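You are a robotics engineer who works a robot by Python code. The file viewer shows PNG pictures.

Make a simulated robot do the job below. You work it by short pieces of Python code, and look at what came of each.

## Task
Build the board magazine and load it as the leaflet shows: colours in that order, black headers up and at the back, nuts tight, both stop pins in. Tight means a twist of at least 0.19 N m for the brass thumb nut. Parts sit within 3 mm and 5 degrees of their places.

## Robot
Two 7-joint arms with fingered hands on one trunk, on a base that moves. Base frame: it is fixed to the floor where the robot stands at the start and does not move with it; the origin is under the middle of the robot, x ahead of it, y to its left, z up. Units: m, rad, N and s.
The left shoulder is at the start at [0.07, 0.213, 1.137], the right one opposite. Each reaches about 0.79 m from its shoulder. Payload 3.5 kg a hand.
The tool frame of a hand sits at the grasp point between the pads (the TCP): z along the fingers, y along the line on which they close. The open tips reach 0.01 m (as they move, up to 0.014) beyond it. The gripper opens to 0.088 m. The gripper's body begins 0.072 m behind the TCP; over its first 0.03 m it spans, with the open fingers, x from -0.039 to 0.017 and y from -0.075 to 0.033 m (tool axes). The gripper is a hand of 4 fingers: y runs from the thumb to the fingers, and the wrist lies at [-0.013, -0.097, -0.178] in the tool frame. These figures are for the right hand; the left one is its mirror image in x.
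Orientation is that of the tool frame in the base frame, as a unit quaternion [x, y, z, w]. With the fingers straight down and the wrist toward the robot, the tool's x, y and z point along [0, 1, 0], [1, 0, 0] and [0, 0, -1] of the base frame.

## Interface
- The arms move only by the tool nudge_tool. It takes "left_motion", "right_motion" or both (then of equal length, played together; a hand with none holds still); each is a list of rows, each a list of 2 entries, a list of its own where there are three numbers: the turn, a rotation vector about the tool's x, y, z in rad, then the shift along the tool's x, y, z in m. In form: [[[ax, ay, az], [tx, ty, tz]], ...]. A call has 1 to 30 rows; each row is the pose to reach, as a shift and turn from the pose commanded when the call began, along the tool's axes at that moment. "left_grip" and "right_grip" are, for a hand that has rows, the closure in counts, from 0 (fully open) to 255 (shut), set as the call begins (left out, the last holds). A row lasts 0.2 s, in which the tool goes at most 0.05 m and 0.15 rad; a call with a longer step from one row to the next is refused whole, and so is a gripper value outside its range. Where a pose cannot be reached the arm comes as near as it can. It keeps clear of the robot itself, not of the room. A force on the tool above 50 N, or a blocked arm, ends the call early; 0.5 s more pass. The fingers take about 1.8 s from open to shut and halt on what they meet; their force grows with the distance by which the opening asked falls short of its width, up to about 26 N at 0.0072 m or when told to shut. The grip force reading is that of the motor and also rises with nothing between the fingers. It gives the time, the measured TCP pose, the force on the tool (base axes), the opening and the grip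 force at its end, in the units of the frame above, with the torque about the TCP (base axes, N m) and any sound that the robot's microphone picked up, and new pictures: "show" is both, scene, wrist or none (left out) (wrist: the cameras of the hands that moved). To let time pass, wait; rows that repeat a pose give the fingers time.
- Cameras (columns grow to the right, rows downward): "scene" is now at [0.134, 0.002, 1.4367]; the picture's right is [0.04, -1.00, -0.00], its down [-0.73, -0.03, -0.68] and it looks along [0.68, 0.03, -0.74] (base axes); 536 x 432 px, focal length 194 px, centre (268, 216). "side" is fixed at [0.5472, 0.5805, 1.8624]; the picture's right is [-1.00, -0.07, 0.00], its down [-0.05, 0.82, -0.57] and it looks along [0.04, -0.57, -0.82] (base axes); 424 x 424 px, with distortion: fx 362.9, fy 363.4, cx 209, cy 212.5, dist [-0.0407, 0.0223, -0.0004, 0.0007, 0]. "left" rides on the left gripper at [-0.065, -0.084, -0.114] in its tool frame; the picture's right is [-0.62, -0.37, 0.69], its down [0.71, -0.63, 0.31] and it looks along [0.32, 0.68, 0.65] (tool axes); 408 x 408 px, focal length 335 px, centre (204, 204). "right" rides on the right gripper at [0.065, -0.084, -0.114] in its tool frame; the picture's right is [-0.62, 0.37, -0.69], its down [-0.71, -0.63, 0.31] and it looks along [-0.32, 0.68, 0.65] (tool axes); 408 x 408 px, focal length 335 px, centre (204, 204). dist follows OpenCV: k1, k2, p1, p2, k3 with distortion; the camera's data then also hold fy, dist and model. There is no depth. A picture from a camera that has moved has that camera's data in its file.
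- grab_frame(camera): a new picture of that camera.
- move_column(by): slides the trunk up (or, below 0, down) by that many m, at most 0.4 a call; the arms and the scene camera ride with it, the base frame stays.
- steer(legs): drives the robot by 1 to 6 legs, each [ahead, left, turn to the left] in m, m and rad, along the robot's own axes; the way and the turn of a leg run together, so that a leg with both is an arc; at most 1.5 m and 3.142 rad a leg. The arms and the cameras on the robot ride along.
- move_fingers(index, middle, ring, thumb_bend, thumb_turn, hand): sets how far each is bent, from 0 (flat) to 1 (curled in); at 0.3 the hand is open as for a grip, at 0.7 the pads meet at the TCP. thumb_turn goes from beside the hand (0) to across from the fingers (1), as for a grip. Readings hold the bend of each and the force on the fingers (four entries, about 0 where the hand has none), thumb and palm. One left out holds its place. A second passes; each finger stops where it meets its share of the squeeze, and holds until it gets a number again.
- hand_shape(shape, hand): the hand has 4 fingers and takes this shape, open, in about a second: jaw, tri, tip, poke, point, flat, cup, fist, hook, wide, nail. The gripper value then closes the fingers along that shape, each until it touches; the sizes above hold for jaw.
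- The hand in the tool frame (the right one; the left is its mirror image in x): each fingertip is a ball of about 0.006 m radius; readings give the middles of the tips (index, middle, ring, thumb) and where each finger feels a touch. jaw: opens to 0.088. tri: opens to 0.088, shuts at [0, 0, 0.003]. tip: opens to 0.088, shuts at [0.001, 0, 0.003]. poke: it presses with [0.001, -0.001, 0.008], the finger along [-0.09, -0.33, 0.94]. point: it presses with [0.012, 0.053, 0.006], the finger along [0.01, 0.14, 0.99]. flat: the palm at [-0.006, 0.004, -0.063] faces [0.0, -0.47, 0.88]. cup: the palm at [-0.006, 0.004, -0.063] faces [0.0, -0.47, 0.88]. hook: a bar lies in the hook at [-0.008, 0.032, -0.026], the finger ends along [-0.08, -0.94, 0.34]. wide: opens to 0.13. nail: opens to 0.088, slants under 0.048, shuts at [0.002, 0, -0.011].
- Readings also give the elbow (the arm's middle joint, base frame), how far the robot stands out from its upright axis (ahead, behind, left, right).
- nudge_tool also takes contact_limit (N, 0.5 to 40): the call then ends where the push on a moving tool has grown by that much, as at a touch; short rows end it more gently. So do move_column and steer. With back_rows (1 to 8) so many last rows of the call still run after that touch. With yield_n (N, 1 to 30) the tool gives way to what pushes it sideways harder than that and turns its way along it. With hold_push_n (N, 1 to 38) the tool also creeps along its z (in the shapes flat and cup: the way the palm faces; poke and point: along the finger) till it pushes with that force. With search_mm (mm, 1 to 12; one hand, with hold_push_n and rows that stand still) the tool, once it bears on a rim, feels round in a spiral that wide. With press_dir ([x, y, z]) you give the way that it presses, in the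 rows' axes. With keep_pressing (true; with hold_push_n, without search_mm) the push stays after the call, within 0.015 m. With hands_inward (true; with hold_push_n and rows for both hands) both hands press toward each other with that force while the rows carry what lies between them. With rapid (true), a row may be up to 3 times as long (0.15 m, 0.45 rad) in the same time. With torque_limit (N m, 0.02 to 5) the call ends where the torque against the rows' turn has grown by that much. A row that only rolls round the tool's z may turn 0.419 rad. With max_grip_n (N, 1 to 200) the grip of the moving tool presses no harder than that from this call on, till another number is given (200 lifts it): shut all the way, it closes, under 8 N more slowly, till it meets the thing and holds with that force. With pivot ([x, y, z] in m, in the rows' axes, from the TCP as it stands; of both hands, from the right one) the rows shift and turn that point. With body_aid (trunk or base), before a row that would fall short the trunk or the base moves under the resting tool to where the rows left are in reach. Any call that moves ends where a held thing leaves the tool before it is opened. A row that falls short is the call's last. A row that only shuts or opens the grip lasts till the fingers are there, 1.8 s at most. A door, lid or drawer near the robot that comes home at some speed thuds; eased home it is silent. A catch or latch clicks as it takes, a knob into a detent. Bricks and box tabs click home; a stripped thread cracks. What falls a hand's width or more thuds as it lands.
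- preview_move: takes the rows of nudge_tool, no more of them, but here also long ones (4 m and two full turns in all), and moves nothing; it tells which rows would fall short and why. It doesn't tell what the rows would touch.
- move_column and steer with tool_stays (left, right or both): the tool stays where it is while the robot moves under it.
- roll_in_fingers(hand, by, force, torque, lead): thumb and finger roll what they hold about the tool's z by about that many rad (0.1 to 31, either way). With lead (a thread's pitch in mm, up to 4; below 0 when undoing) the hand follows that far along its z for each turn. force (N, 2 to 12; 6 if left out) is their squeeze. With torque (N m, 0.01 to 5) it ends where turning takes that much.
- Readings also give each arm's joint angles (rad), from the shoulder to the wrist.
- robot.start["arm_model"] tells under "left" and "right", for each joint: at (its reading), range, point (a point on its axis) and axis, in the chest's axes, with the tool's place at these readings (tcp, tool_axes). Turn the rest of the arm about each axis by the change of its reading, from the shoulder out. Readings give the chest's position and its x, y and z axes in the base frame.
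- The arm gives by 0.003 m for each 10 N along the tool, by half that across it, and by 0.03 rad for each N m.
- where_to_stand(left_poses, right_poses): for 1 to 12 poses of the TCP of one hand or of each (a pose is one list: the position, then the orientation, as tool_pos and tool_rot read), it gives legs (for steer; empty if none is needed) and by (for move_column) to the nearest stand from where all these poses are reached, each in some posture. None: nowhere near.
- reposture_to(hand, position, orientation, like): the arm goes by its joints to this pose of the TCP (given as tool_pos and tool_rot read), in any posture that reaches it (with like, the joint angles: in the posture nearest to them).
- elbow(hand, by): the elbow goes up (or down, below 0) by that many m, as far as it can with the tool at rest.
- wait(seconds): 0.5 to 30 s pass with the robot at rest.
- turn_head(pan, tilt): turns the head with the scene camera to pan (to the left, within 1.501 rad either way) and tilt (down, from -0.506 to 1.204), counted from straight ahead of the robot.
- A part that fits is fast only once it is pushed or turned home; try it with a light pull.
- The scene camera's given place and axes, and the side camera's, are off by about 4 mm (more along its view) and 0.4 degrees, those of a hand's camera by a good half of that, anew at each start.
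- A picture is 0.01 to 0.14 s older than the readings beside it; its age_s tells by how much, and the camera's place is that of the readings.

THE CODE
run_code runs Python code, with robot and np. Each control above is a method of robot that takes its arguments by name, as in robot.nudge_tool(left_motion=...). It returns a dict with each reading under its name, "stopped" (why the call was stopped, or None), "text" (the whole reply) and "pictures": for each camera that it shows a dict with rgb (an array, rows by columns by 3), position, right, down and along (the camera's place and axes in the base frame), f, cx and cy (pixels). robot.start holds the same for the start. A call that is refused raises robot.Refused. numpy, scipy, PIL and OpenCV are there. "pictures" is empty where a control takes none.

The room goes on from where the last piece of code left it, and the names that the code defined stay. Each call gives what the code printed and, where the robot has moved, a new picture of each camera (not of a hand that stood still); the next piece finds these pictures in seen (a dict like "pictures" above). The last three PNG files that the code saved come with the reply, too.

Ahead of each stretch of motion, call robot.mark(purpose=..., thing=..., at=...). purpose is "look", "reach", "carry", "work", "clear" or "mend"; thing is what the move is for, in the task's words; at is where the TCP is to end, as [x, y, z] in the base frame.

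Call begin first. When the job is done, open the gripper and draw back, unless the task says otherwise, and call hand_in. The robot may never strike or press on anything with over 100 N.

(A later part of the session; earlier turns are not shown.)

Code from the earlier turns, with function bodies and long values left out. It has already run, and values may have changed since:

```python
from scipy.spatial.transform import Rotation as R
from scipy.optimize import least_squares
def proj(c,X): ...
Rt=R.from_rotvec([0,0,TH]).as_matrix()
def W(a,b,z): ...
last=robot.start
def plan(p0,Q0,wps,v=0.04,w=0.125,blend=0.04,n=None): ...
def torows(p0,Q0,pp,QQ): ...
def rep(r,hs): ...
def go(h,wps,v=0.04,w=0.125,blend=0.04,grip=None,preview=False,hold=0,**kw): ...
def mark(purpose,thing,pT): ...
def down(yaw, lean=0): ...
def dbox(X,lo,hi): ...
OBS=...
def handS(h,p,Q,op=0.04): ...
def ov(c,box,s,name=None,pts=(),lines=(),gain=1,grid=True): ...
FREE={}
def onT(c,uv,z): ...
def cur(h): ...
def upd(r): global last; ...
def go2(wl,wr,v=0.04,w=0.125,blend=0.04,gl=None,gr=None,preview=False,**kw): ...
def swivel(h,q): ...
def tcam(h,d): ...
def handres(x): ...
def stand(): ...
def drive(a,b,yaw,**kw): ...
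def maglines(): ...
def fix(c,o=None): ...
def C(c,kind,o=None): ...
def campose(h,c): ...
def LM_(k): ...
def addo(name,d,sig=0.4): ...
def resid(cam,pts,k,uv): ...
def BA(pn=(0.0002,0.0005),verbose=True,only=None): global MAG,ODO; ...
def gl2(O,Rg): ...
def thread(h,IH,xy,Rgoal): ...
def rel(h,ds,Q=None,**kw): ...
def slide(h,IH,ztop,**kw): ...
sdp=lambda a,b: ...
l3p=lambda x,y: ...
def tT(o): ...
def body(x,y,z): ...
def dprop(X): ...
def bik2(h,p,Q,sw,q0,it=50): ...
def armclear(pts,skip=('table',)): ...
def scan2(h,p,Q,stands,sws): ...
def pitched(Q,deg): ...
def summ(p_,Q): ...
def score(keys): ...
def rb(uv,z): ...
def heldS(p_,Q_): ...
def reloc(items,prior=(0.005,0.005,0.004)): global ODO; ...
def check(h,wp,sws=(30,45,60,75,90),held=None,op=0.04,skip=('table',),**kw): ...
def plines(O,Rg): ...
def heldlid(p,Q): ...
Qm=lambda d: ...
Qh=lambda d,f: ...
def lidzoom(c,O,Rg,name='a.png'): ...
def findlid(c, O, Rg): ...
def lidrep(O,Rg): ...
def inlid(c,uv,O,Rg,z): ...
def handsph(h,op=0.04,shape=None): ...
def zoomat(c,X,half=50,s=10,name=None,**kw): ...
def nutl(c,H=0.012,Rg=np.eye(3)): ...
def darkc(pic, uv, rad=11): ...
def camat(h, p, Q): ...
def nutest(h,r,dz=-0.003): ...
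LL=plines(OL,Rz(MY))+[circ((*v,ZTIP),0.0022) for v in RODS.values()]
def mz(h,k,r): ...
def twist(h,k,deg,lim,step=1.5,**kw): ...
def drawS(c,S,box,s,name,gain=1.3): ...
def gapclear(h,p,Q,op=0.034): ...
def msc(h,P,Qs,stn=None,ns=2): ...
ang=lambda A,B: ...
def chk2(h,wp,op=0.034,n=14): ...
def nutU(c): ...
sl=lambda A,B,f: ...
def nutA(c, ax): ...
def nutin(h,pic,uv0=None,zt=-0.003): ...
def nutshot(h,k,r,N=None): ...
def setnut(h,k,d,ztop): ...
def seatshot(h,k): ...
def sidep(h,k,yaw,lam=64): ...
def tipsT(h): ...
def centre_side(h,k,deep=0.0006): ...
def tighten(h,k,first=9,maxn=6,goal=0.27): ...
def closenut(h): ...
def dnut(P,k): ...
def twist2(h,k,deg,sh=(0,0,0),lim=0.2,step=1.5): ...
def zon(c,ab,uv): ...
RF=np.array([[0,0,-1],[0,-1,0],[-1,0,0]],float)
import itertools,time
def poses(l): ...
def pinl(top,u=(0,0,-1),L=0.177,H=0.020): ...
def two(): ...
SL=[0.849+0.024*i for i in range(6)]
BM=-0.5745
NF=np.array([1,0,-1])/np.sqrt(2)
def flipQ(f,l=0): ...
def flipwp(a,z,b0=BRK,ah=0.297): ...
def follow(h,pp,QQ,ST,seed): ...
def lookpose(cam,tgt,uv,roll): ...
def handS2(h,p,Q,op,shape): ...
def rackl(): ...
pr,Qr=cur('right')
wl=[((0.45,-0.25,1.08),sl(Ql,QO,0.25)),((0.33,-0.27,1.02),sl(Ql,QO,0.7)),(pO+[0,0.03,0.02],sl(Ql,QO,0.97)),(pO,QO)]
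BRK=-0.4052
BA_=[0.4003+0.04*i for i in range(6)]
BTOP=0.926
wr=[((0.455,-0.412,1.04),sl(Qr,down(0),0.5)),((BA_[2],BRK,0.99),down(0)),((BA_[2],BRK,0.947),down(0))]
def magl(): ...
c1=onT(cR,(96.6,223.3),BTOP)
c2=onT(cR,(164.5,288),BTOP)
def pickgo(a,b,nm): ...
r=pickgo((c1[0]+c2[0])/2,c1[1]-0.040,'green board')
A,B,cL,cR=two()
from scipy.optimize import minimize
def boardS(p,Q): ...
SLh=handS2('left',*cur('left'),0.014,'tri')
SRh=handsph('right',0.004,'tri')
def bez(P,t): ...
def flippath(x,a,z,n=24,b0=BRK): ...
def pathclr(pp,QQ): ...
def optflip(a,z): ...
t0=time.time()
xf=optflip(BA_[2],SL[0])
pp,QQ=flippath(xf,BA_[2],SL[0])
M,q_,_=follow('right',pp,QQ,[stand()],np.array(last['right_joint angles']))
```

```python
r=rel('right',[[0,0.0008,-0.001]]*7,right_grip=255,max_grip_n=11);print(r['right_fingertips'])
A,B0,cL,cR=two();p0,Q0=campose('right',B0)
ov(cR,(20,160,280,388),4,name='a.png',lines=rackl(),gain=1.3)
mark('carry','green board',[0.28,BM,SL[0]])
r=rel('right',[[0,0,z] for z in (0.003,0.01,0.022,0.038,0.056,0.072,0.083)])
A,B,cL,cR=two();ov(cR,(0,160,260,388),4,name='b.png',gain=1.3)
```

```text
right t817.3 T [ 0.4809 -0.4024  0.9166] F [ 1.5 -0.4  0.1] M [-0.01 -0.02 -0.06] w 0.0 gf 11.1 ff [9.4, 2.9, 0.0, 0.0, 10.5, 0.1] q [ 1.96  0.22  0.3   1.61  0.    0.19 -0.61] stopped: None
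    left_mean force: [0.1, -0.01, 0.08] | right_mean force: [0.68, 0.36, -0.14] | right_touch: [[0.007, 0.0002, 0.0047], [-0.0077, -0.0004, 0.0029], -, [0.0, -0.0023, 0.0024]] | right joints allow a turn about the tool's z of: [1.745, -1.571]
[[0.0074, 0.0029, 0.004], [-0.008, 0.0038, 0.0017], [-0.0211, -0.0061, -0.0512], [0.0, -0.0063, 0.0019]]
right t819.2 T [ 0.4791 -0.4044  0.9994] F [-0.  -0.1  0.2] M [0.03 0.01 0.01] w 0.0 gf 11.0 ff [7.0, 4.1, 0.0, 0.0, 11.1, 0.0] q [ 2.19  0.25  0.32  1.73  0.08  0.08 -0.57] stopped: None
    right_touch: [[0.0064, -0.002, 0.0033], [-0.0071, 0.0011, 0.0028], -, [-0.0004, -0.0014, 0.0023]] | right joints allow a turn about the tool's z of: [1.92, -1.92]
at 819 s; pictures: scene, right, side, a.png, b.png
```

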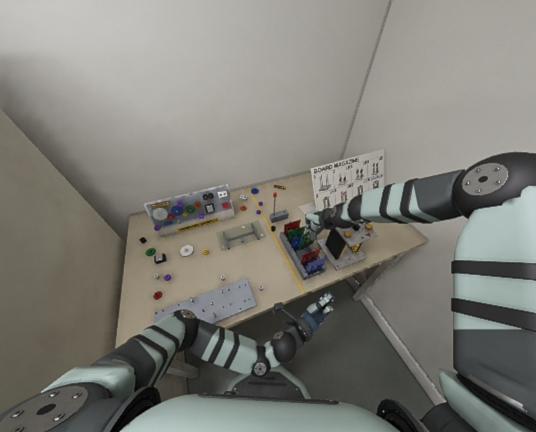

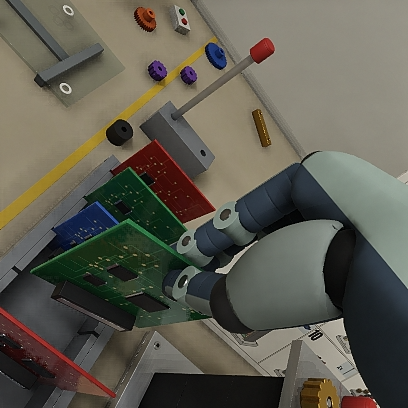

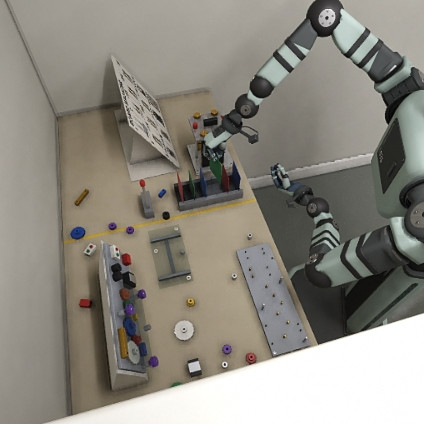

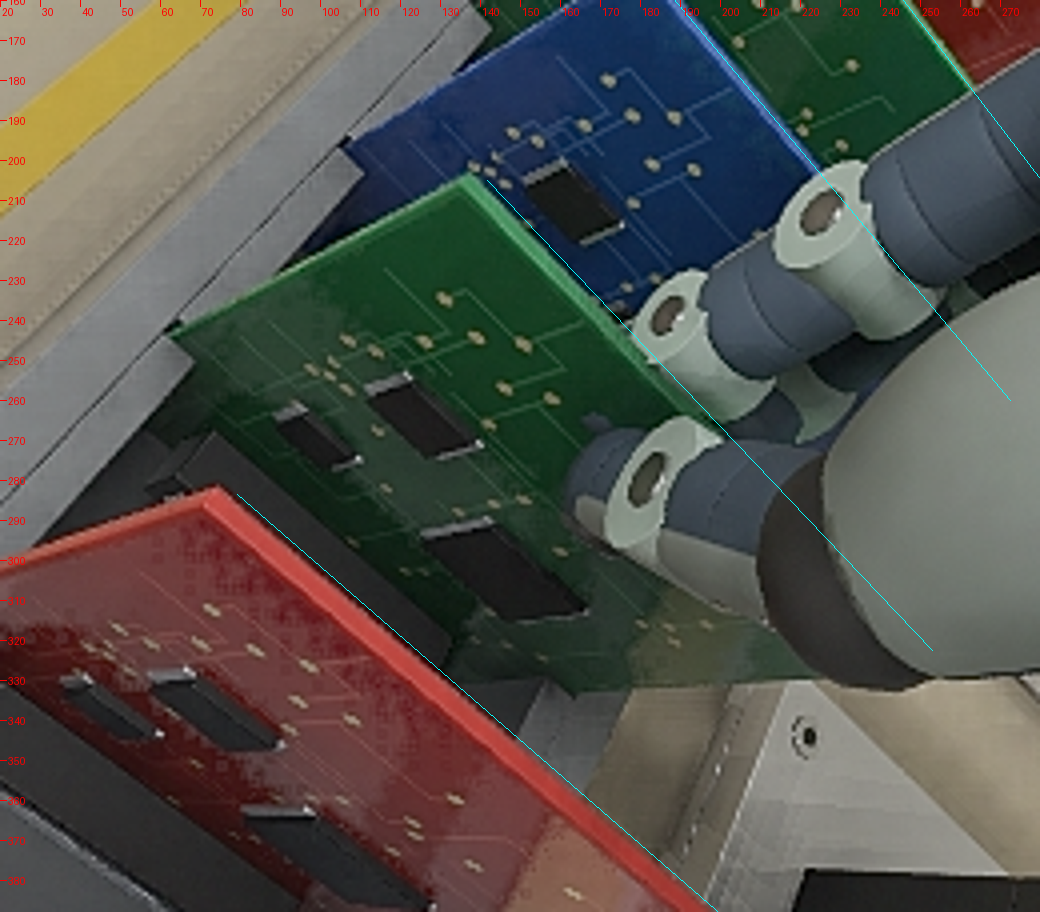

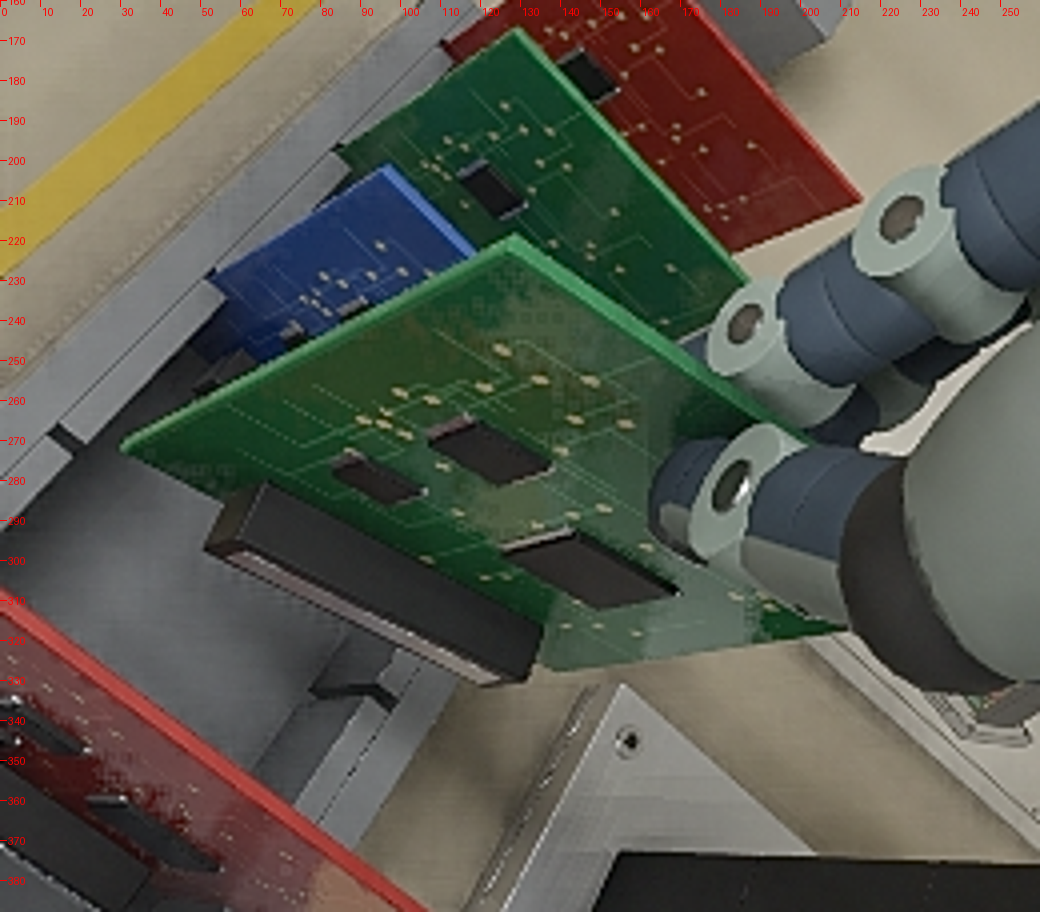

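```python
BL_=0.100;TH_=0.001
BP={'nP':(0.04,-TH_,0),'nM':(-0.04,-TH_,0),'fP':(0.04,-TH_,BL_),'fM':(-0.04,-TH_,BL_)}
BE={'near':('nP','nM'),'far':('fP','fM'),'sP':('nP','fP'),'sM':('nM','fM')}
def bl(O,Rg,hdr=True):
    f=lambda L:O+np.array(L,float)@Rg.T
    L=[f([BP[k] for k in ('nP','fP','fM','nM','nP')])]
    if hdr: L+=[f([(0.025,-0.010,0.0905),(0.025,-0.010,0.0995),(-0.025,-0.010,0.0995),(-0.025,-0.010,0.0905),(0.025,-0.010,0.0905),(0.025,-TH_,0.0905),(-0.025,-TH_,0.0905)])]
    return L
def bfit(items,p,Q,x0=None,pri=(0.003,0.0012,0.003,0.3,0.3,0.3),verbose=True):
    # items: [(cam,[(name,uv),...])]; x = in-hand offset of the pinch point + rotvec about it
    PV=np.array([0,0,0.0125]);nom=np.array([0,-0.001,0.003,0,0,0])
    def pose(x): Rb=R.from_rotvec(x[3:]).as_matrix();return p+Q@(x[:3]-Rb@PV),Q@Rb
    def res(x):
        O,Rg=pose(x);out=[]
        for c,obs in items:
            for k,uv in obs:
                if k in BP: out+=list(proj(c,(O+Rg@np.array(BP[k]))@Rt.T)-uv)
                else:
                    a,b=[proj(c,(O+Rg@np.array(BP[j]))@Rt.T) for j in BE[k]];n=np.array([-(b-a)[1],(b-a)[0]]);out.append(n@(a-uv)/np.linalg.norm(n))
        return np.r_[out,0.5*(x-nom)/np.array(pri)]
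    s=least_squares(res,nom if x0 is None else x0,x_scale=[1e-3]*3+[1e-2]*3);O,Rg=pose(s.x)
    if verbose: print('in hand mm',np.round(s.x[:3]*1000,1),'deg',np.round(np.degrees(s.x[3:]),1),'res',np.round(s.fun[:-6],1))
    return O,Rg,s.x
p,Q=campose('right',B)
O,Rg,xb=bfit([(cR,[('nP',(127.2,222.5)),('fP',(31,272.8)),('fM',(138.8,327.2)),('sM',(209,317.6)),('near',(186,264))])],p,Q)
ov(cR,(20,205,220,340),5.2,name='b.png',gain=1.3,lines=bl(O,Rg));print(O,np.round(Rg,3),last['right_fingertips'])
ov(C(B0,'right'),(50,190,250,345),5.2,name='a.png',gain=1.3,lines=bl(np.array([0.4803,-0.4037,BTOP]),down(0)))
```

```text
in hand mm [-1.9 -0.2  4.8] deg [  1.2  -0.2 -12.2] res [-0.2  0.5 -0.1 -0.4  0.1  0.4  0.  -0.5]
[ 0.4786 -0.4058  1.0078] [[-0.214  0.977 -0.017]
 [ 0.977  0.214 -0.002]
 [ 0.002 -0.017 -1.   ]] [[0.0069, 0.0027, 0.0026], [-0.0075, 0.0051, 0.0035], [-0.0211, -0.0047, -0.0549], [-0.0017, -0.0064, 0.0011]]
at 819 s; pictures: b.png, a.png
```

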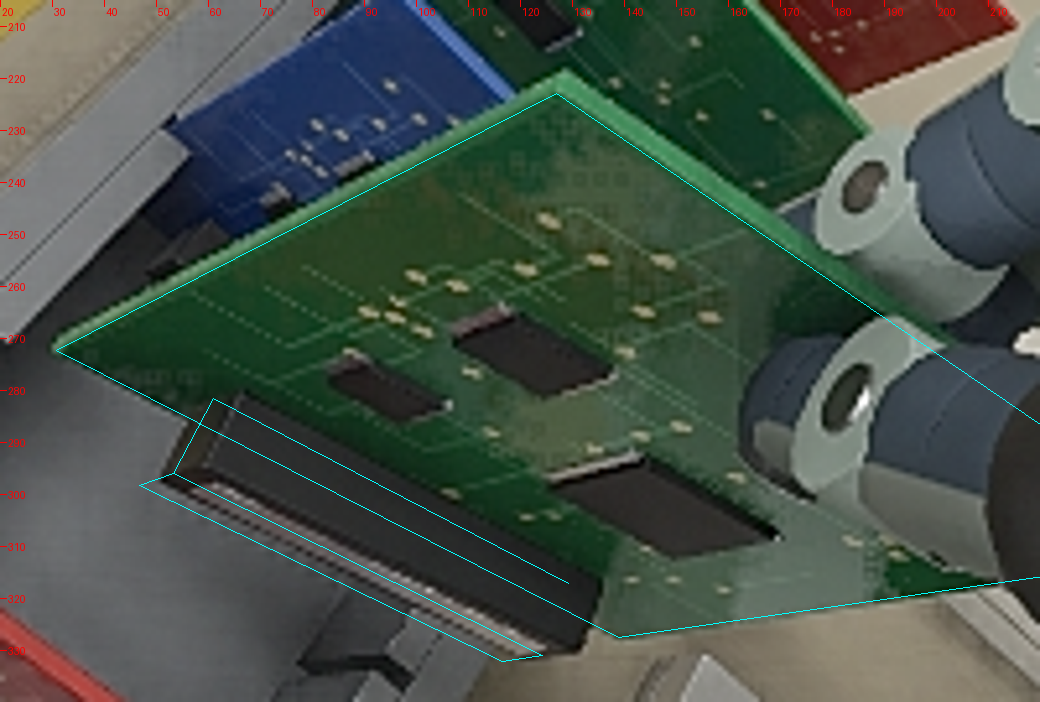

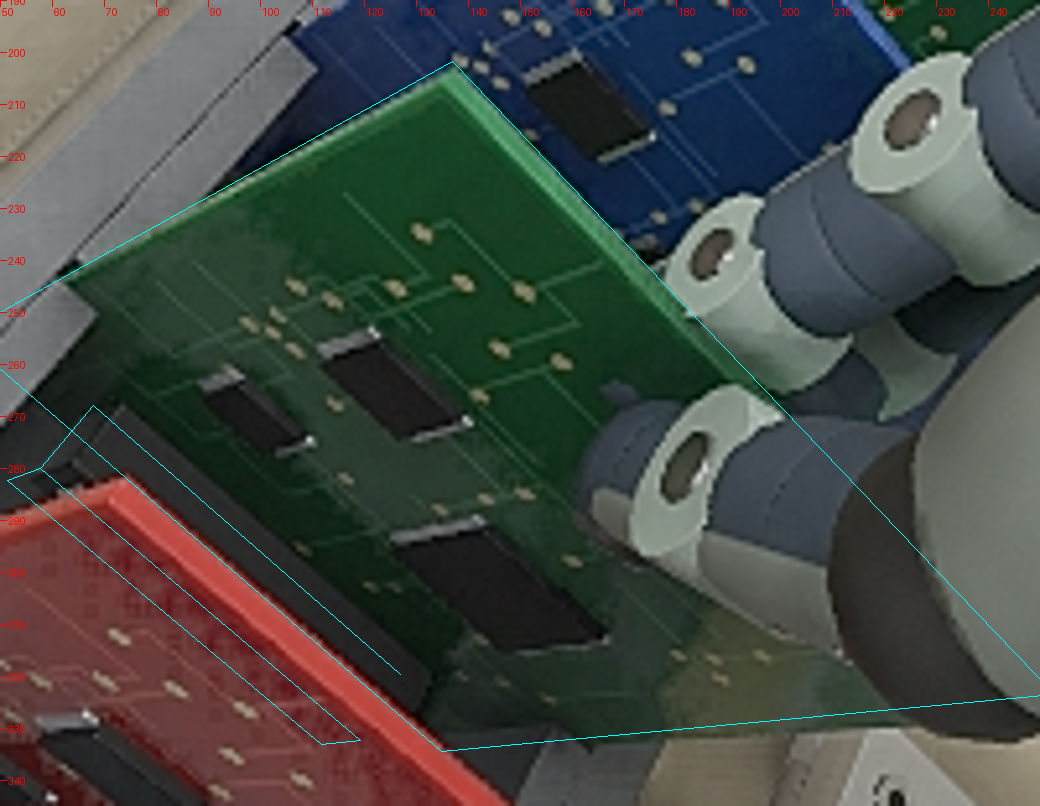

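```python
RB=RF@down(0)
def tcpB(x,O,Rg):
    Rb=R.from_rotvec(x[3:]).as_matrix();Q=Rg@Rb.T;return np.array(O)-Q@(x[:3]-Rb@np.array([0,0,0.0125])),Q
def brdnow(x):
    p,Q=cur('right');Rb=R.from_rotvec(x[3:]).as_matrix();return p+Q@(x[:3]-Rb@np.array([0,0,0.0125])),Q@Rb
def flipplan(xf,a,z,xb,afar=0.372):
    pp,QQ=flippath(xf,a,z,n=40);pe,Qe=tcpB(xb,[afar-BL_,BM,z+0.002],RB);p,Q=cur('right');s=np.linspace(0,1,40)[:,None]
    pp=pp+(1-s)**3*(p-pp[0])+s**2*(pe-pp[-1]);dq=R.from_matrix(QQ[-1].T@Qe).as_rotvec();QQ=QQ@R.from_rotvec(s*dq).as_matrix()
    return list(zip(pp[1:],QQ[1:]))
wp=flipplan(xf,BA_[2],SL[0],xb)
pp,QQ=plan(*cur('right'),wp,v=0.035,w=0.125,blend=0.001);D=pathclr(pp,QQ);print(len(pp),np.round(np.min(list(D.values()),0)*1000).astype(int))
go('right',wp,v=0.035,blend=0.001,preview=True)
```

```text
29 [-6  9 17 21 24 25 26 26 25 26 28 30 32 33 35 35 35 32 27 23 24 29 28 31 35 37 27 12  6]
29 rows; right hand would fall short: row 28, 29 (row 28: joint 5, 7 at its end (1 is at the shoulder); short by 0.003 m and 1.152 rad; another posture of the arm reaches the last pose; with body_aid the robot looks for a place from which the rows are in reach)
right fingertips at the last pose, as now bent (base frame): [[0.456, -0.461, 0.848], [0.451, -0.446, 0.848], [0.393, -0.454, 0.861], [0.454, -0.455, 0.857]]
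at 819 s; pictures: scene, side
```

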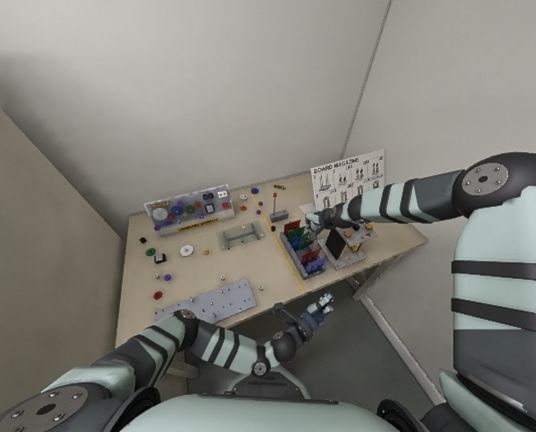

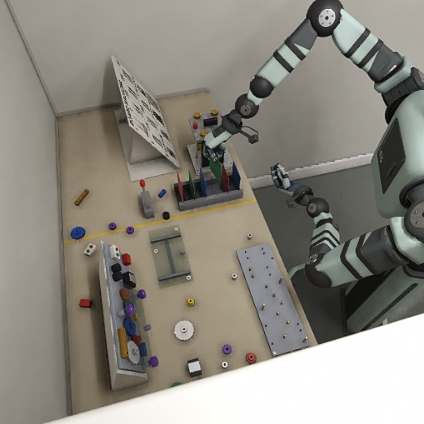

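```python
def torows(p0,Q0,pp,QQ):
    out=[];prev=np.zeros(3)
    for p,Q in zip(pp,QQ):
        rv=R.from_matrix(Q0.T@Q).as_rotvec();n=np.linalg.norm(rv)
        if n>2 and rv@prev<0: rv=rv*(1-2*np.pi/n)
        prev=rv;out.append([rv.tolist(),(Q0.T@(p-p0)).tolist()])
    return out
print(np.round([r_[0] for r_ in torows(*cur('right'),pp,QQ)][-5:],2))
go('right',wp,v=0.035,blend=0.001,preview=True)
M,q_,_=follow('right',pp,QQ,[stand()],np.array(last['right_joint angles']));print(np.round(M[:,0],2));print(np.round(q_[::4,0],2))
```

```text
[[0.15 2.01 2.09]
 [0.17 2.09 2.17]
 [0.19 2.18 2.25]
 [0.21 2.26 2.32]
 [0.24 2.3  2.35]]
29 rows; every row is in reach
right fingertips at the last pose, as now bent (base frame): [[0.456, -0.461, 0.848], [0.451, -0.446, 0.848], [0.393, -0.454, 0.861], [0.454, -0.455, 0.857]]
[0.8  0.75 0.7  0.66 0.62 0.59 0.55 0.52 0.5  0.47 0.46 0.44 0.43 0.42 0.42 0.42 0.43 0.44 0.46 0.48 0.51 0.54 0.58 0.63 0.68 0.75 0.83 0.92 0.97]
[[ 2.09  0.5   0.67  1.72  0.42  0.09 -0.75]
 [ 2.25  0.7   0.61  1.89  0.43  0.05 -0.38]
 [ 2.35  0.9   0.46  2.02  0.36  0.05 -0.06]
 [ 2.44  1.08  0.25  2.09  0.25  0.05  0.21]
 [ 2.49  1.13 -0.07  2.09 -0.02  0.03  0.51]
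 [ 2.34  1.22 -0.15  2.01 -0.24 -0.01  0.82]
 [ 1.59  1.44  0.6   1.83 -0.2  -0.1   1.1 ]
 [ 1.1   1.29  0.92  1.55 -0.41 -0.2   1.55]]
at 819 s; pictures: scene, side
```

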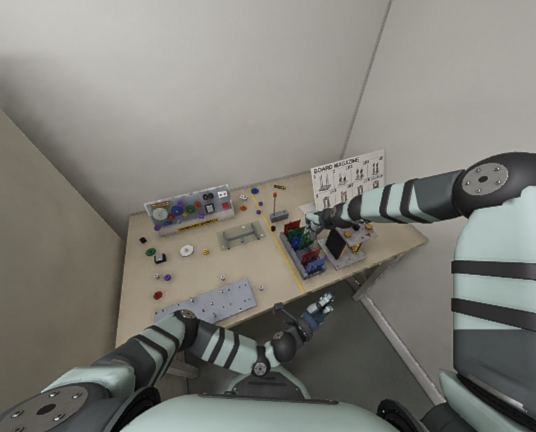

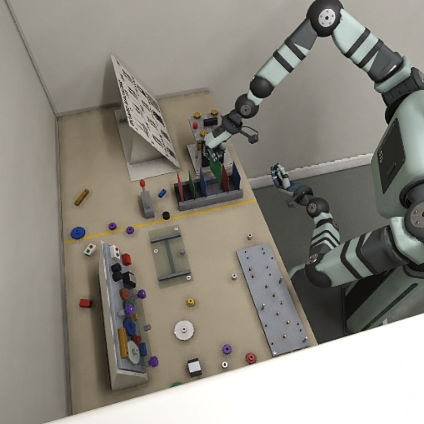

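```python
wp=flipplan(xf,BA_[2],SL[0]+0.002,xb,afar=0.368)
r=go('right',wp,v=0.035,blend=0.001,hold=1);print(r['right_fingertips'])
A,B,cL,cR=two();p,Q=campose('right',B);O,Rg=brdnow(xb)
ov(cR,(0,150,230,408),4.4,name='b.png',gain=1.3,lines=bl(O,Rg,False)+magl());zoomat(cL,[0.35,BM,0.86],75,6.5,name='a.png',lines=bl(O,Rg,False)+magl(),gain=1.3)
```

```text
right t825.5 T [ 0.2763 -0.5771  0.8536] F [-0.4  0.  -1.4] M [-0.02  0.02  0.01] w 0.0 gf 10.6 ff [6.5, 4.9, 0.0, 0.0, 10.8, 0.1] q [ 1.42  1.2   0.43  1.57 -0.62 -0.13  1.66] stopped: None
    right_touch: [[0.0066, -0.0014, 0.0033], [-0.008, 0.0009, 0.0027], -, [0.0002, -0.0024, 0.0017]] | right joints allow a turn about the tool's z of: [0.873, -2.269]
    err mm [ 1.4 -0.3 -0.2] deg [ 0.05 -0.05 -0.01]
[[0.0075, 0.0031, 0.0032], [-0.0068, 0.0054, 0.0031], [-0.0211, -0.0047, -0.0549], [-0.0003, -0.0058, 0.0025]]
box (180, 84, 330, 234) scale 6.5
at 825 s; pictures: scene, right, side, b.png, a.png
```

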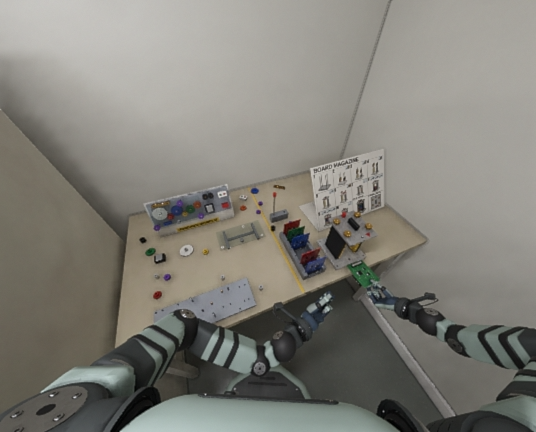

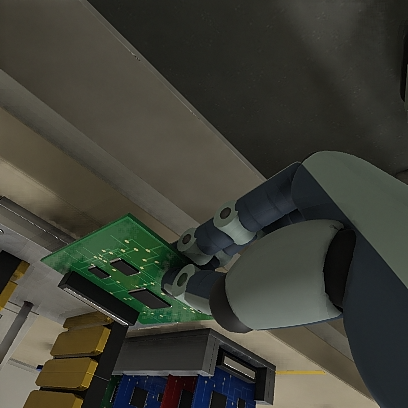

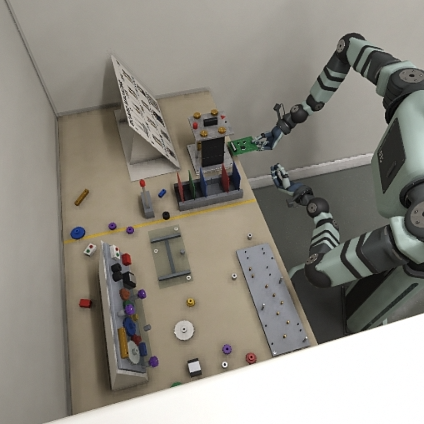

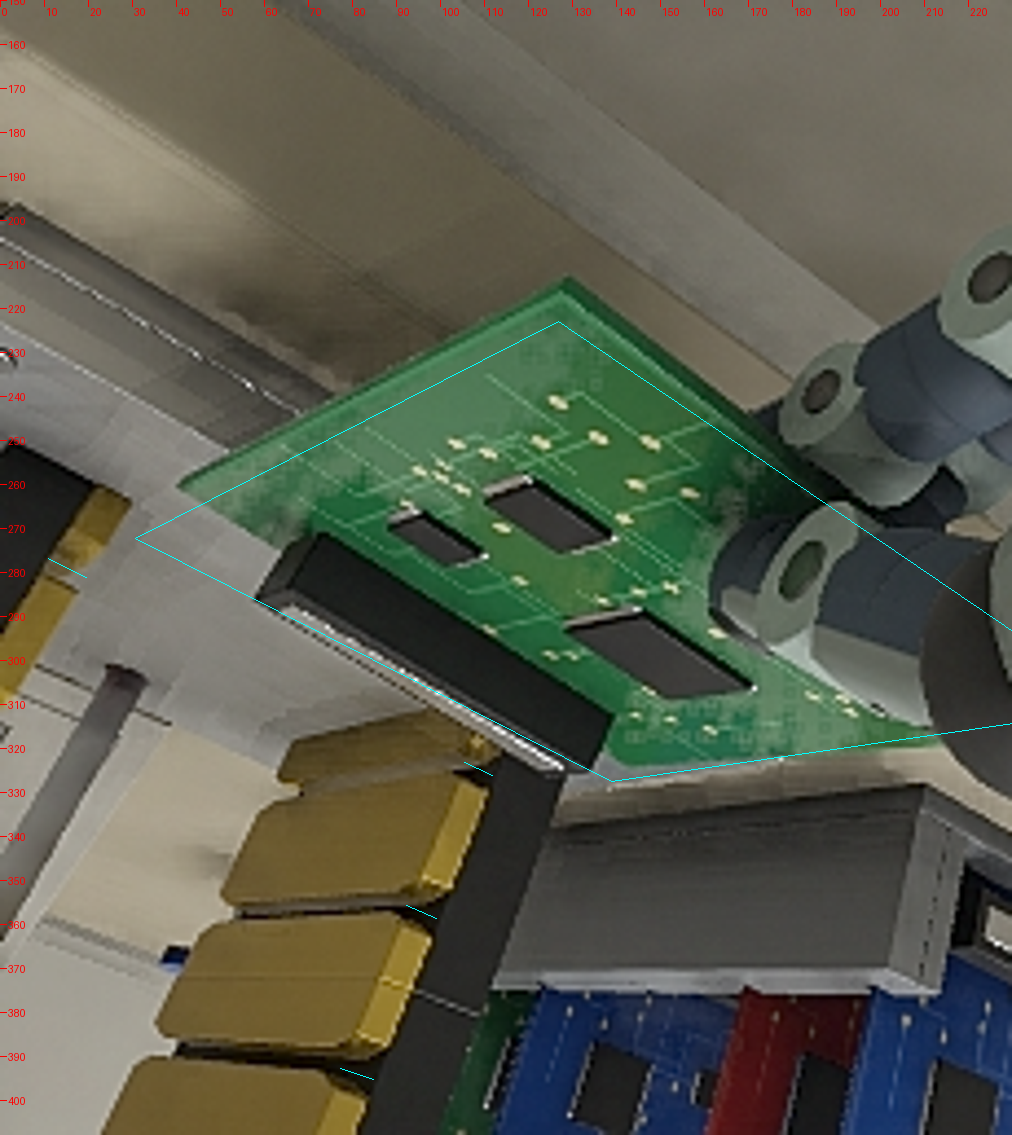

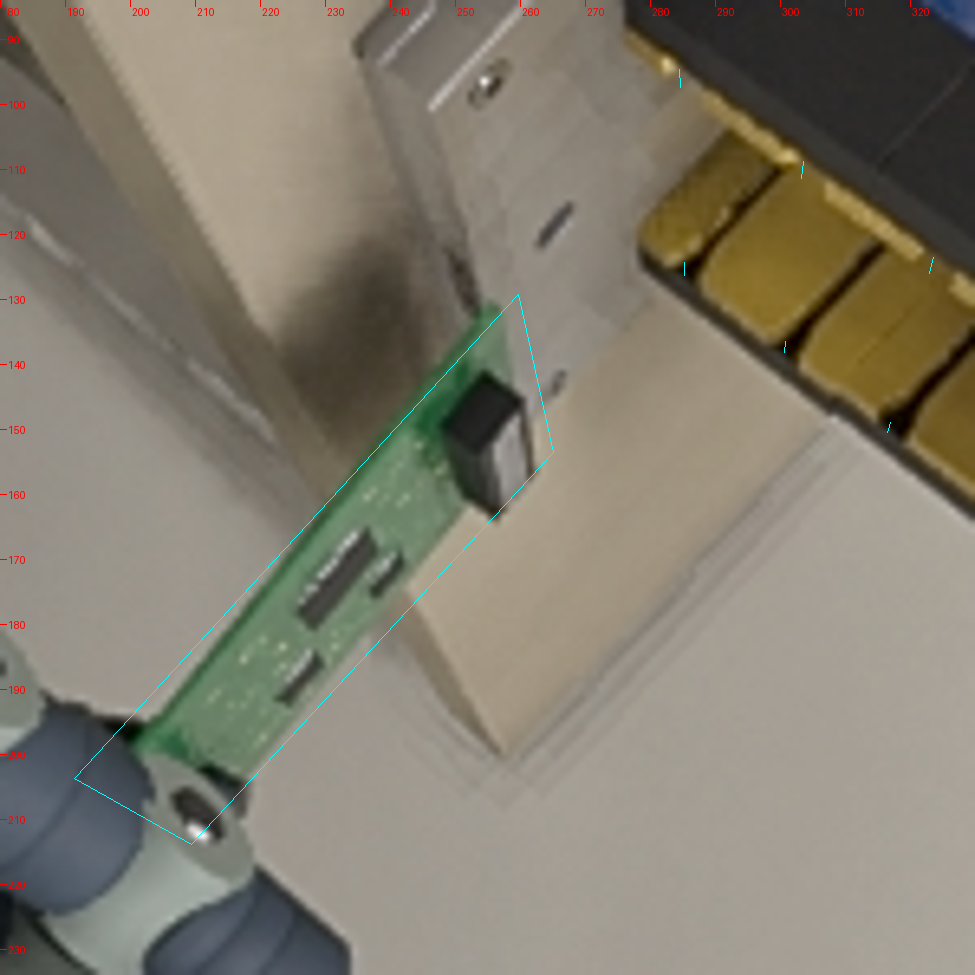

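```python
def two():
    A=robot.grab_frame(camera='left')['pictures']['left'];B=robot.grab_frame(camera='right')['pictures']['right'];cL=C(A,'left');cR=C(B,'right')
    if LFIX is not None: cL=dict(LFIX,rgb=A['rgb'])
    return A,B,cL,cR
# the left camera is at rest: register it once on the magazine
obsL={'HF':(265,118.3),'sFL':(254.7,96.4),'sFR':(264.7,143.3),'LcFR':(359.5,223.4)}
slL={('R',0):(286.0,125.3),('R',1):(301.6,137.6),('R',2):(317.4,150.0),('R',3):(334,162.8),('R',4):(351.3,176),('R',5):(369,189.7),('L',0):(285.7,96.5),('L',1):(304.8,110.8),('L',2):(324.3,125),('L',3):(345,140),('L',4):(366.2,155.5),('L',5):(388.3,172)}
cL0=C(A,'left')
def shiftc(c,t): c=dict(c);c['position']=np.array(c['position'])+Rt@np.array(t);return c
def f(x):
    c=shiftc(cL0,x[:3]);o=[proj(c,W(*FREE[k]))-uv for k,uv in obsL.items()]+[proj(c,W(0.4104,BM+(0.038 if s=='L' else -0.038),0.849+x[3]+(0.024+x[4])*i))-uv for (s,i),uv in slL.items()]
    return np.r_[np.concatenate(o),x[:3]/0.003,x[4]/0.0003]
s=least_squares(f,np.zeros(5),x_scale=1e-3);print(np.round(s.x*1000,2),np.round(s.fun,1))
LFIX=shiftc(cL0,s.x[:3]);A,B,cL,cR=two();p,Q=campose('right',B)
O,Rg,xb=bfit([(cR,[('nP',(128.2,216.5)),('fP',(41,261)),('fM',(141.3,323.3)),('sM',(212,319.3)),('near',(178,255.5))]),(cL,[('fM',(256.3,130.8)),('sM',(230,163.3)),('sM',(210,187.3)),('sP',(240,176.5)),('sP',(220,200.5))])],p,Q)
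def bstate(O,Rg,z):
    fr=O+Rg@[0,0,BL_];print('far centre',np.round(fr,4),'off b,z mm',np.round((fr[1:]-[BM,z])*1000,1),'near off',np.round((O[1:]-[BM,z])*1000,1),'rot err deg (a,b,z)',np.round(np.degrees(R.from_matrix(Rg@RB.T).as_rotvec()),1))
bstate(O,Rg,SL[0])
ov(cR,(20,200,230,345),4.8,name='b.png',gain=1.3,lines=bl(O,Rg,False)+magl());zoomat(cL,[0.35,BM,0.86],60,8,name='a.png',lines=bl(O,Rg,False)+magl(),gain=1.3)
```

```text
[-0.27 -0.29  0.64  1.76 -0.16] [-0.3 -0.5  0.8 -0.3  0.3 -0.3  0.2 -0.1  0.1  0.4 -0.  -0.   0.1 -0.1 -0.  -0.1 -0.2 -0.1 -0.2 -0.1 -0.1 -0.1 -0.3 -0.4 -0.1 -0.  -0.3  0.2 -0.1  0.6  0.2  0.7 -0.1 -0.1  0.2 -0.5]
in hand mm [-0.7 -1.4  1.7] deg [-2.5 -0.6 -8.4] res [-0.1  0.2 -2.  -0.6  1.3  0.9 -0.7 -0.1 -0.7 -0.4 -0.7 -0.2 -1.2 -0.8]
far centre [ 0.3661 -0.5749  0.8483] off b,z mm [-0.4 -0.7] near off [-1.9  5.5] rot err deg (a,b,z) [3.8 3.6 0.7]
box (195, 99, 315, 219) scale 8
at 825 s; pictures: b.png, a.png
```

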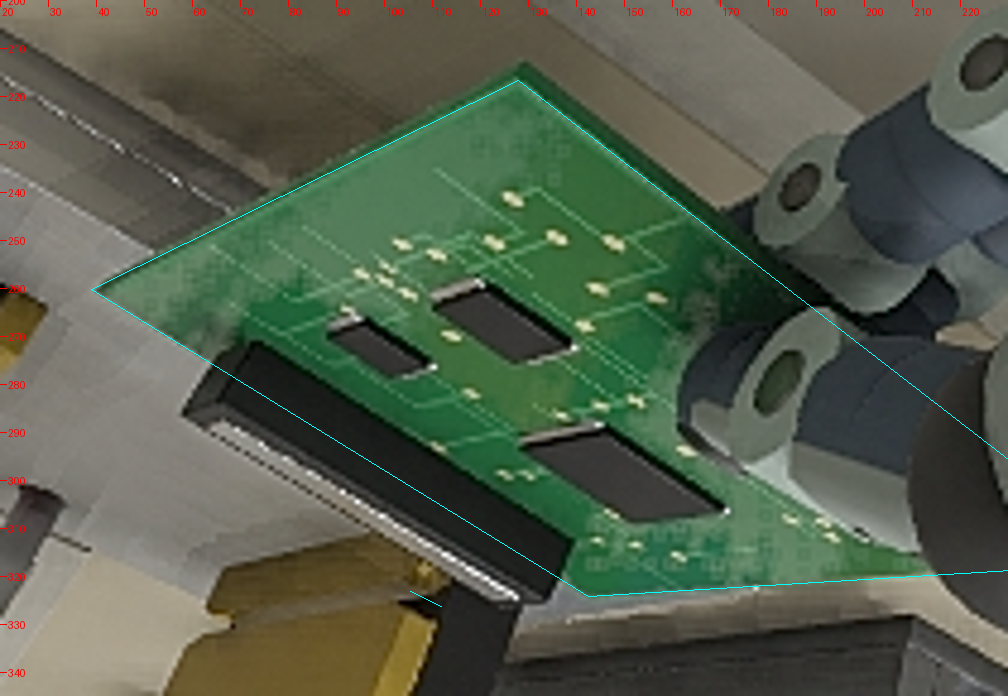

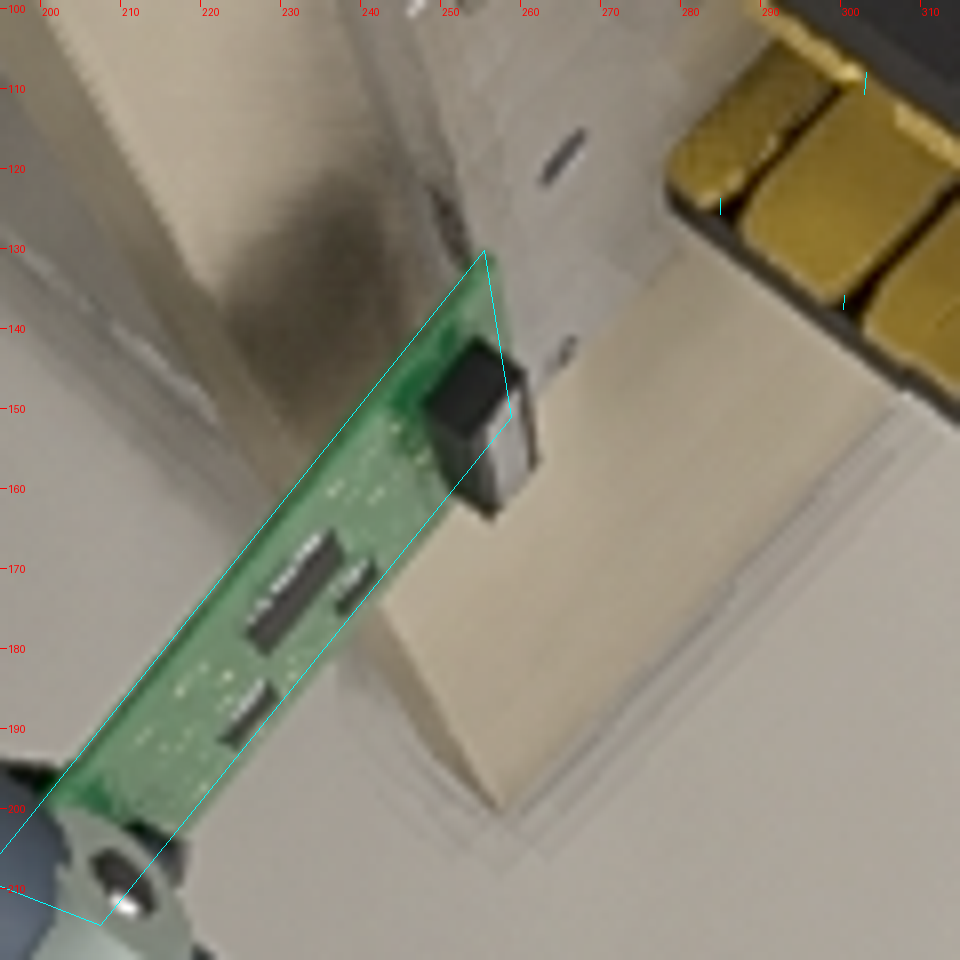

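```python
SL=[0.8503+0.024*i for i in range(6)]
def toMouth(xb,z,afar=0.403,dz=0,db=0,n=6):
    p,Q=cur('right');O,Rg=brdnow(xb);f0=O+Rg@[0,0,BL_];f1=np.array([afar,BM+db,z+dz]);pp=[];QQ=[]
    for s in np.linspace(0,1,n+1)[1:]:
        sa=s*s*(3-2*s);so=min(1,sa*1.6);Rs=sl(Rg,RB,so);f=f0+(f1-f0)*[sa,so,so];a,b=tcpB(xb,f-Rs@[0,0,BL_],Rs);pp.append(a);QQ.append(b)
    mark('carry',BN,pp[-1])
    r=upd(robot.nudge_tool(right_motion=torows(p,Q,pp,QQ)));rep(r,['right']);return r
BN='green board'
r=toMouth(xb,SL[0],dz=-0.0004)
A,B,cL,cR=two();O,Rg=brdnow(xb);bstate(O,Rg,SL[0])
ov(cR,(20,200,230,360),4.8,name='b.png',gain=1.3,lines=bl(O,Rg,False)+magl());zoomat(cL,[0.375,BM,SL[0]+0.005],48,10,name='a.png',lines=bl(O,Rg,False)+magl(),gain=1.3)
```

```text
right t827.1 T [ 0.3127 -0.5747  0.8487] F [ 0.5  0.2 -0.4] M [-0.    0.02  0.02] w 0.0 gf 11.0 ff [6.5, 4.9, 0.0, 0.0, 10.9, 0.0] q [ 1.32  1.09  0.5   1.5  -0.69 -0.02  1.67] stopped: None
    right_touch: [[0.007, -0.0014, 0.0038], [-0.0069, 0.0009, 0.0032], -, [0.0008, -0.0024, 0.0024]] | right joints allow a turn about the tool's z of: [0.873, -1.396]
far centre [ 0.4029 -0.574   0.8509] off b,z mm [0.5 0.6] near off [0.4 1.1] rot err deg (a,b,z) [-0.2  0.2  0. ]
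box (219, 91, 315, 187) scale 10
at 827 s; pictures: scene, right, side, b.png, a.png
```

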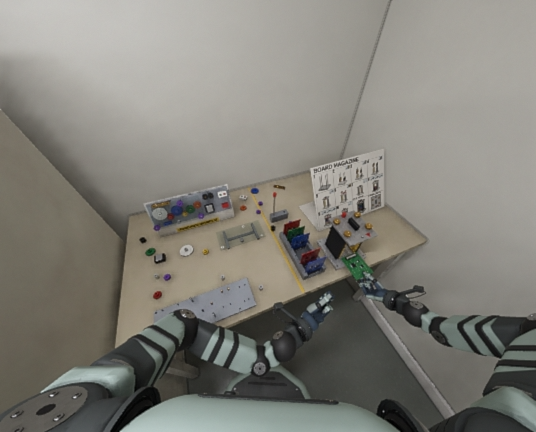

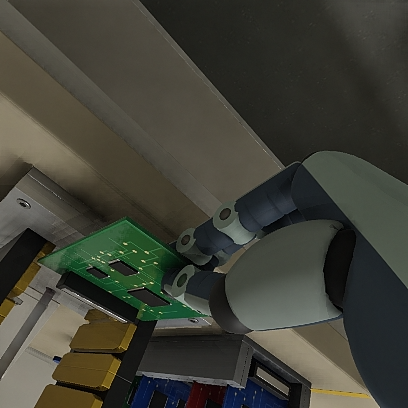

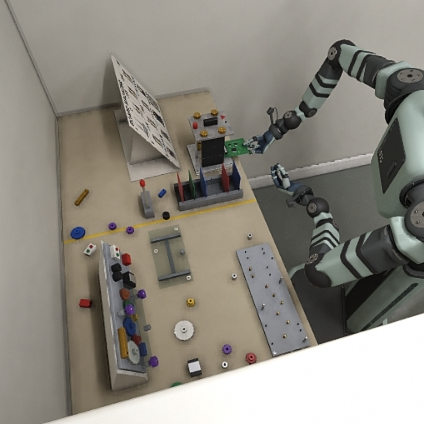

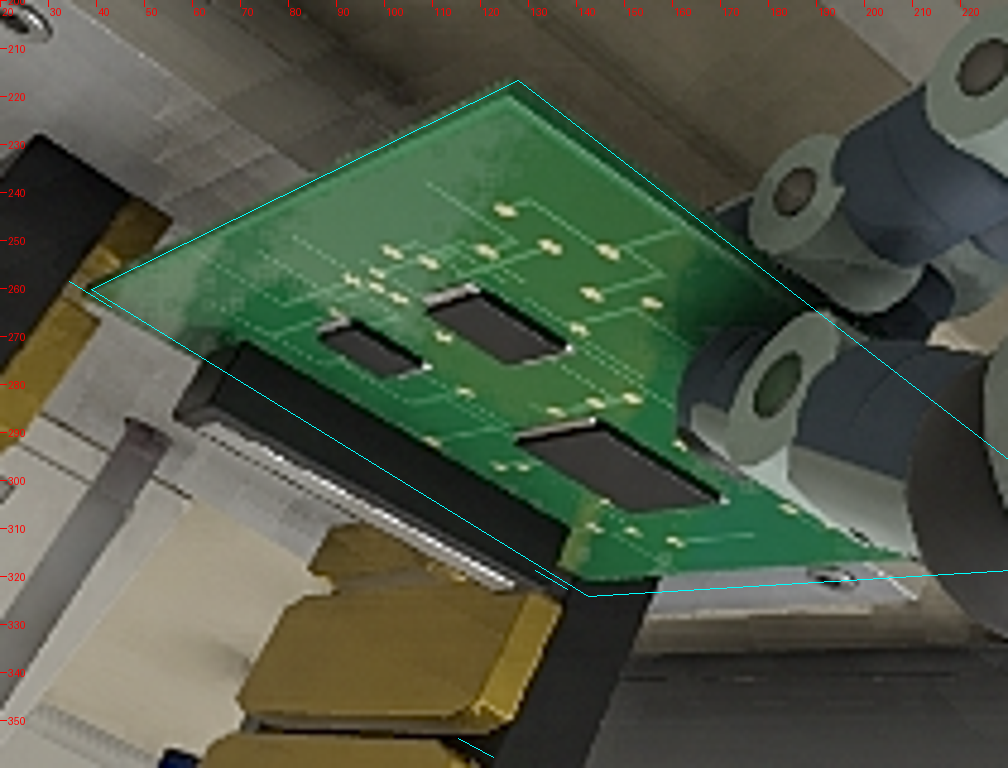

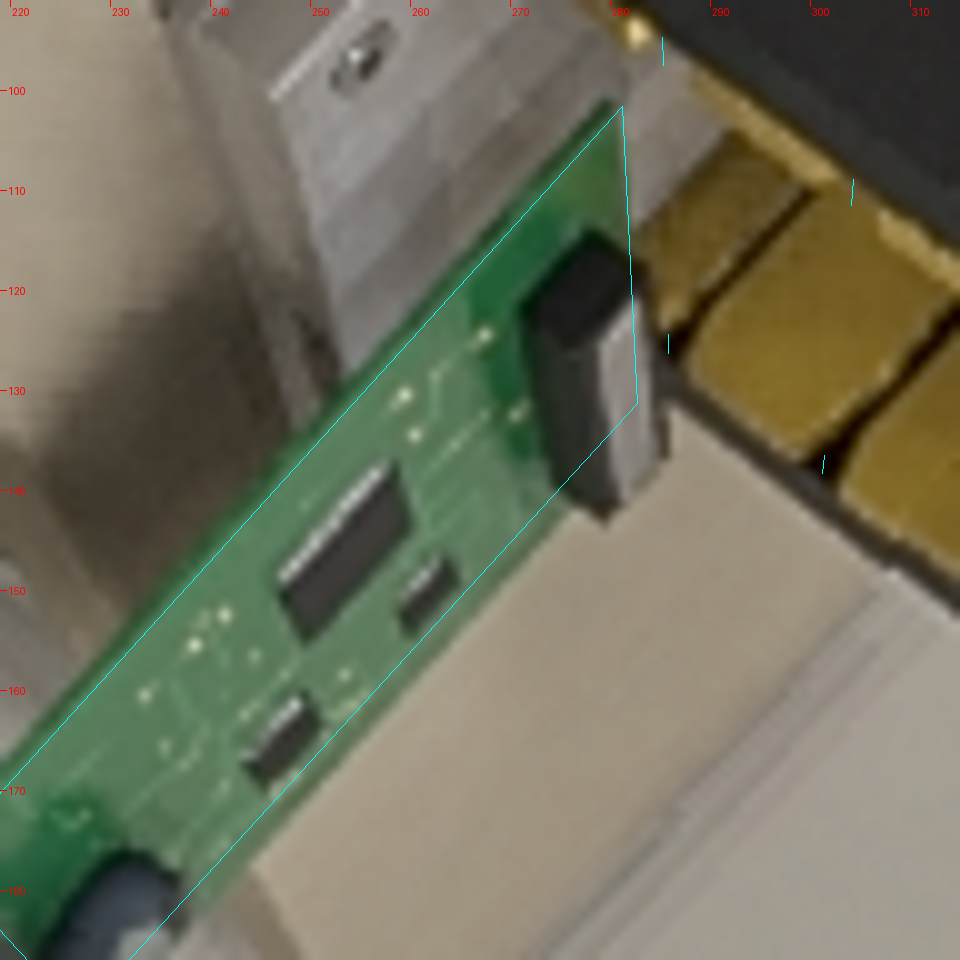

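```python
p,Q=campose('right',B)
O,Rg,xb=bfit([(cR,[('nP',(126.5,220)),('fP',(38.8,261.8)),('fM',(140,320.5)),('sM',(205,316.2)),('near',(176,257))]),(cL,[('fM',(280.8,101.8)),('sM',(250,136.2)),('sM',(225,164.3)),('sP',(270,150)),('sP',(245,177))])],p,Q)
bstate(O,Rg,SL[0])
def slidein(xb,z,aend,dz=0,db=0,lim=4):
    p,Q=cur('right');O,Rg=brdnow(xb);f0=O+Rg@[0,0,BL_];pp=[];QQ=[]
    As=np.arange(f0[0]+0.002,aend,0.005).tolist()+[aend]
    for i,a in enumerate(As):
        so=min(1,(i+1)/2);Rs=sl(Rg,RB,so);f=np.r_[a,f0[1:]+(np.array([BM+db,z+dz])-f0[1:])*so];a_,b_=tcpB(xb,f-Rs@[0,0,BL_],Rs);pp.append(a_);QQ.append(b_)
    mark('carry',BN,pp[-1]);print('end TCP',pp[-1])
    r=upd(robot.nudge_tool(right_motion=torows(p,Q,pp,QQ),contact_limit=lim));rep(r,['right']);return r
pe,Qe=tcpB(xb,[0.450-BL_,BM,SL[0]],RB)
def dbase(P): return dbox(P,(0.377,-0.648,0.822),(0.522,-0.5,0.838))
for op in (0.002,0.012):
    S=handS('right',pe,Qe,op);print(op,(dbase(S[:,:3])-S[:,3]).min(),(OBS['table'](S[:,:3])-S[:,3]).min())
```

```text
in hand mm [-0.3 -2.1  1.3] deg [ -2.9   0.  -10.6] res [-0.4  0.3 -2.9 -0.9  1.8  0.6 -1.8 -0.5 -0.7 -0.4 -0.9 -1.2 -1.6 -1.2]
far centre [ 0.4025 -0.5755  0.8509] off b,z mm [-1.   0.6] near off [0.1 1.8] rot err deg (a,b,z) [-2.3  0.7 -0.6]
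0.002 0.005735957586434755 -0.00816612654060788
0.012 0.005110035642461104 -0.009563073455889352
at 827 s; pictures: none, as the robot has not moved
```

```python
r=slidein(xb,SL[0],0.432,dz=-0.0005)
A,B,cL,cR=two();O,Rg=brdnow(xb);bstate(O,Rg,SL[0])
ov(cR,(20,200,230,360),4.8,name='b.png',gain=1.3,lines=bl(O,Rg,False)+magl());zoomat(cL,[0.365,BM,SL[0]],65,7.5,name='a.png',lines=bl(O,Rg,False)+magl()+[np.array([[0.342,b,0.822] for b in (-0.54,-0.61)])],gain=1.3)
```

```text
end TCP [ 0.3433 -0.5744  0.8476]
right t828.9 T [ 0.3421 -0.5752  0.8461] F [ 0.3 -0.3 -1. ] M [-0.01  0.03  0.03] w 0.0 gf 11.2 ff [5.8, 5.1, 0.1, 0.0, 10.5, 0.1] q [ 1.29  1.02  0.55  1.41 -0.68 -0.05  1.76] stopped: None
    right_touch: [[0.0075, -0.0008, 0.0041], [-0.0067, 0.0007, 0.0041], -, [0.0008, -0.0021, 0.0017]] | right joints allow a turn about the tool's z of: [1.222, -2.443]
far centre [ 0.4304 -0.5749  0.8479] off b,z mm [-0.4 -2.4] near off [-0.2 -2.1] rot err deg (a,b,z) [-0.1  0.2 -0.1]
box (192, 78, 322, 208) scale 7.5
at 829 s; pictures: scene, right, side, b.png, a.png
```

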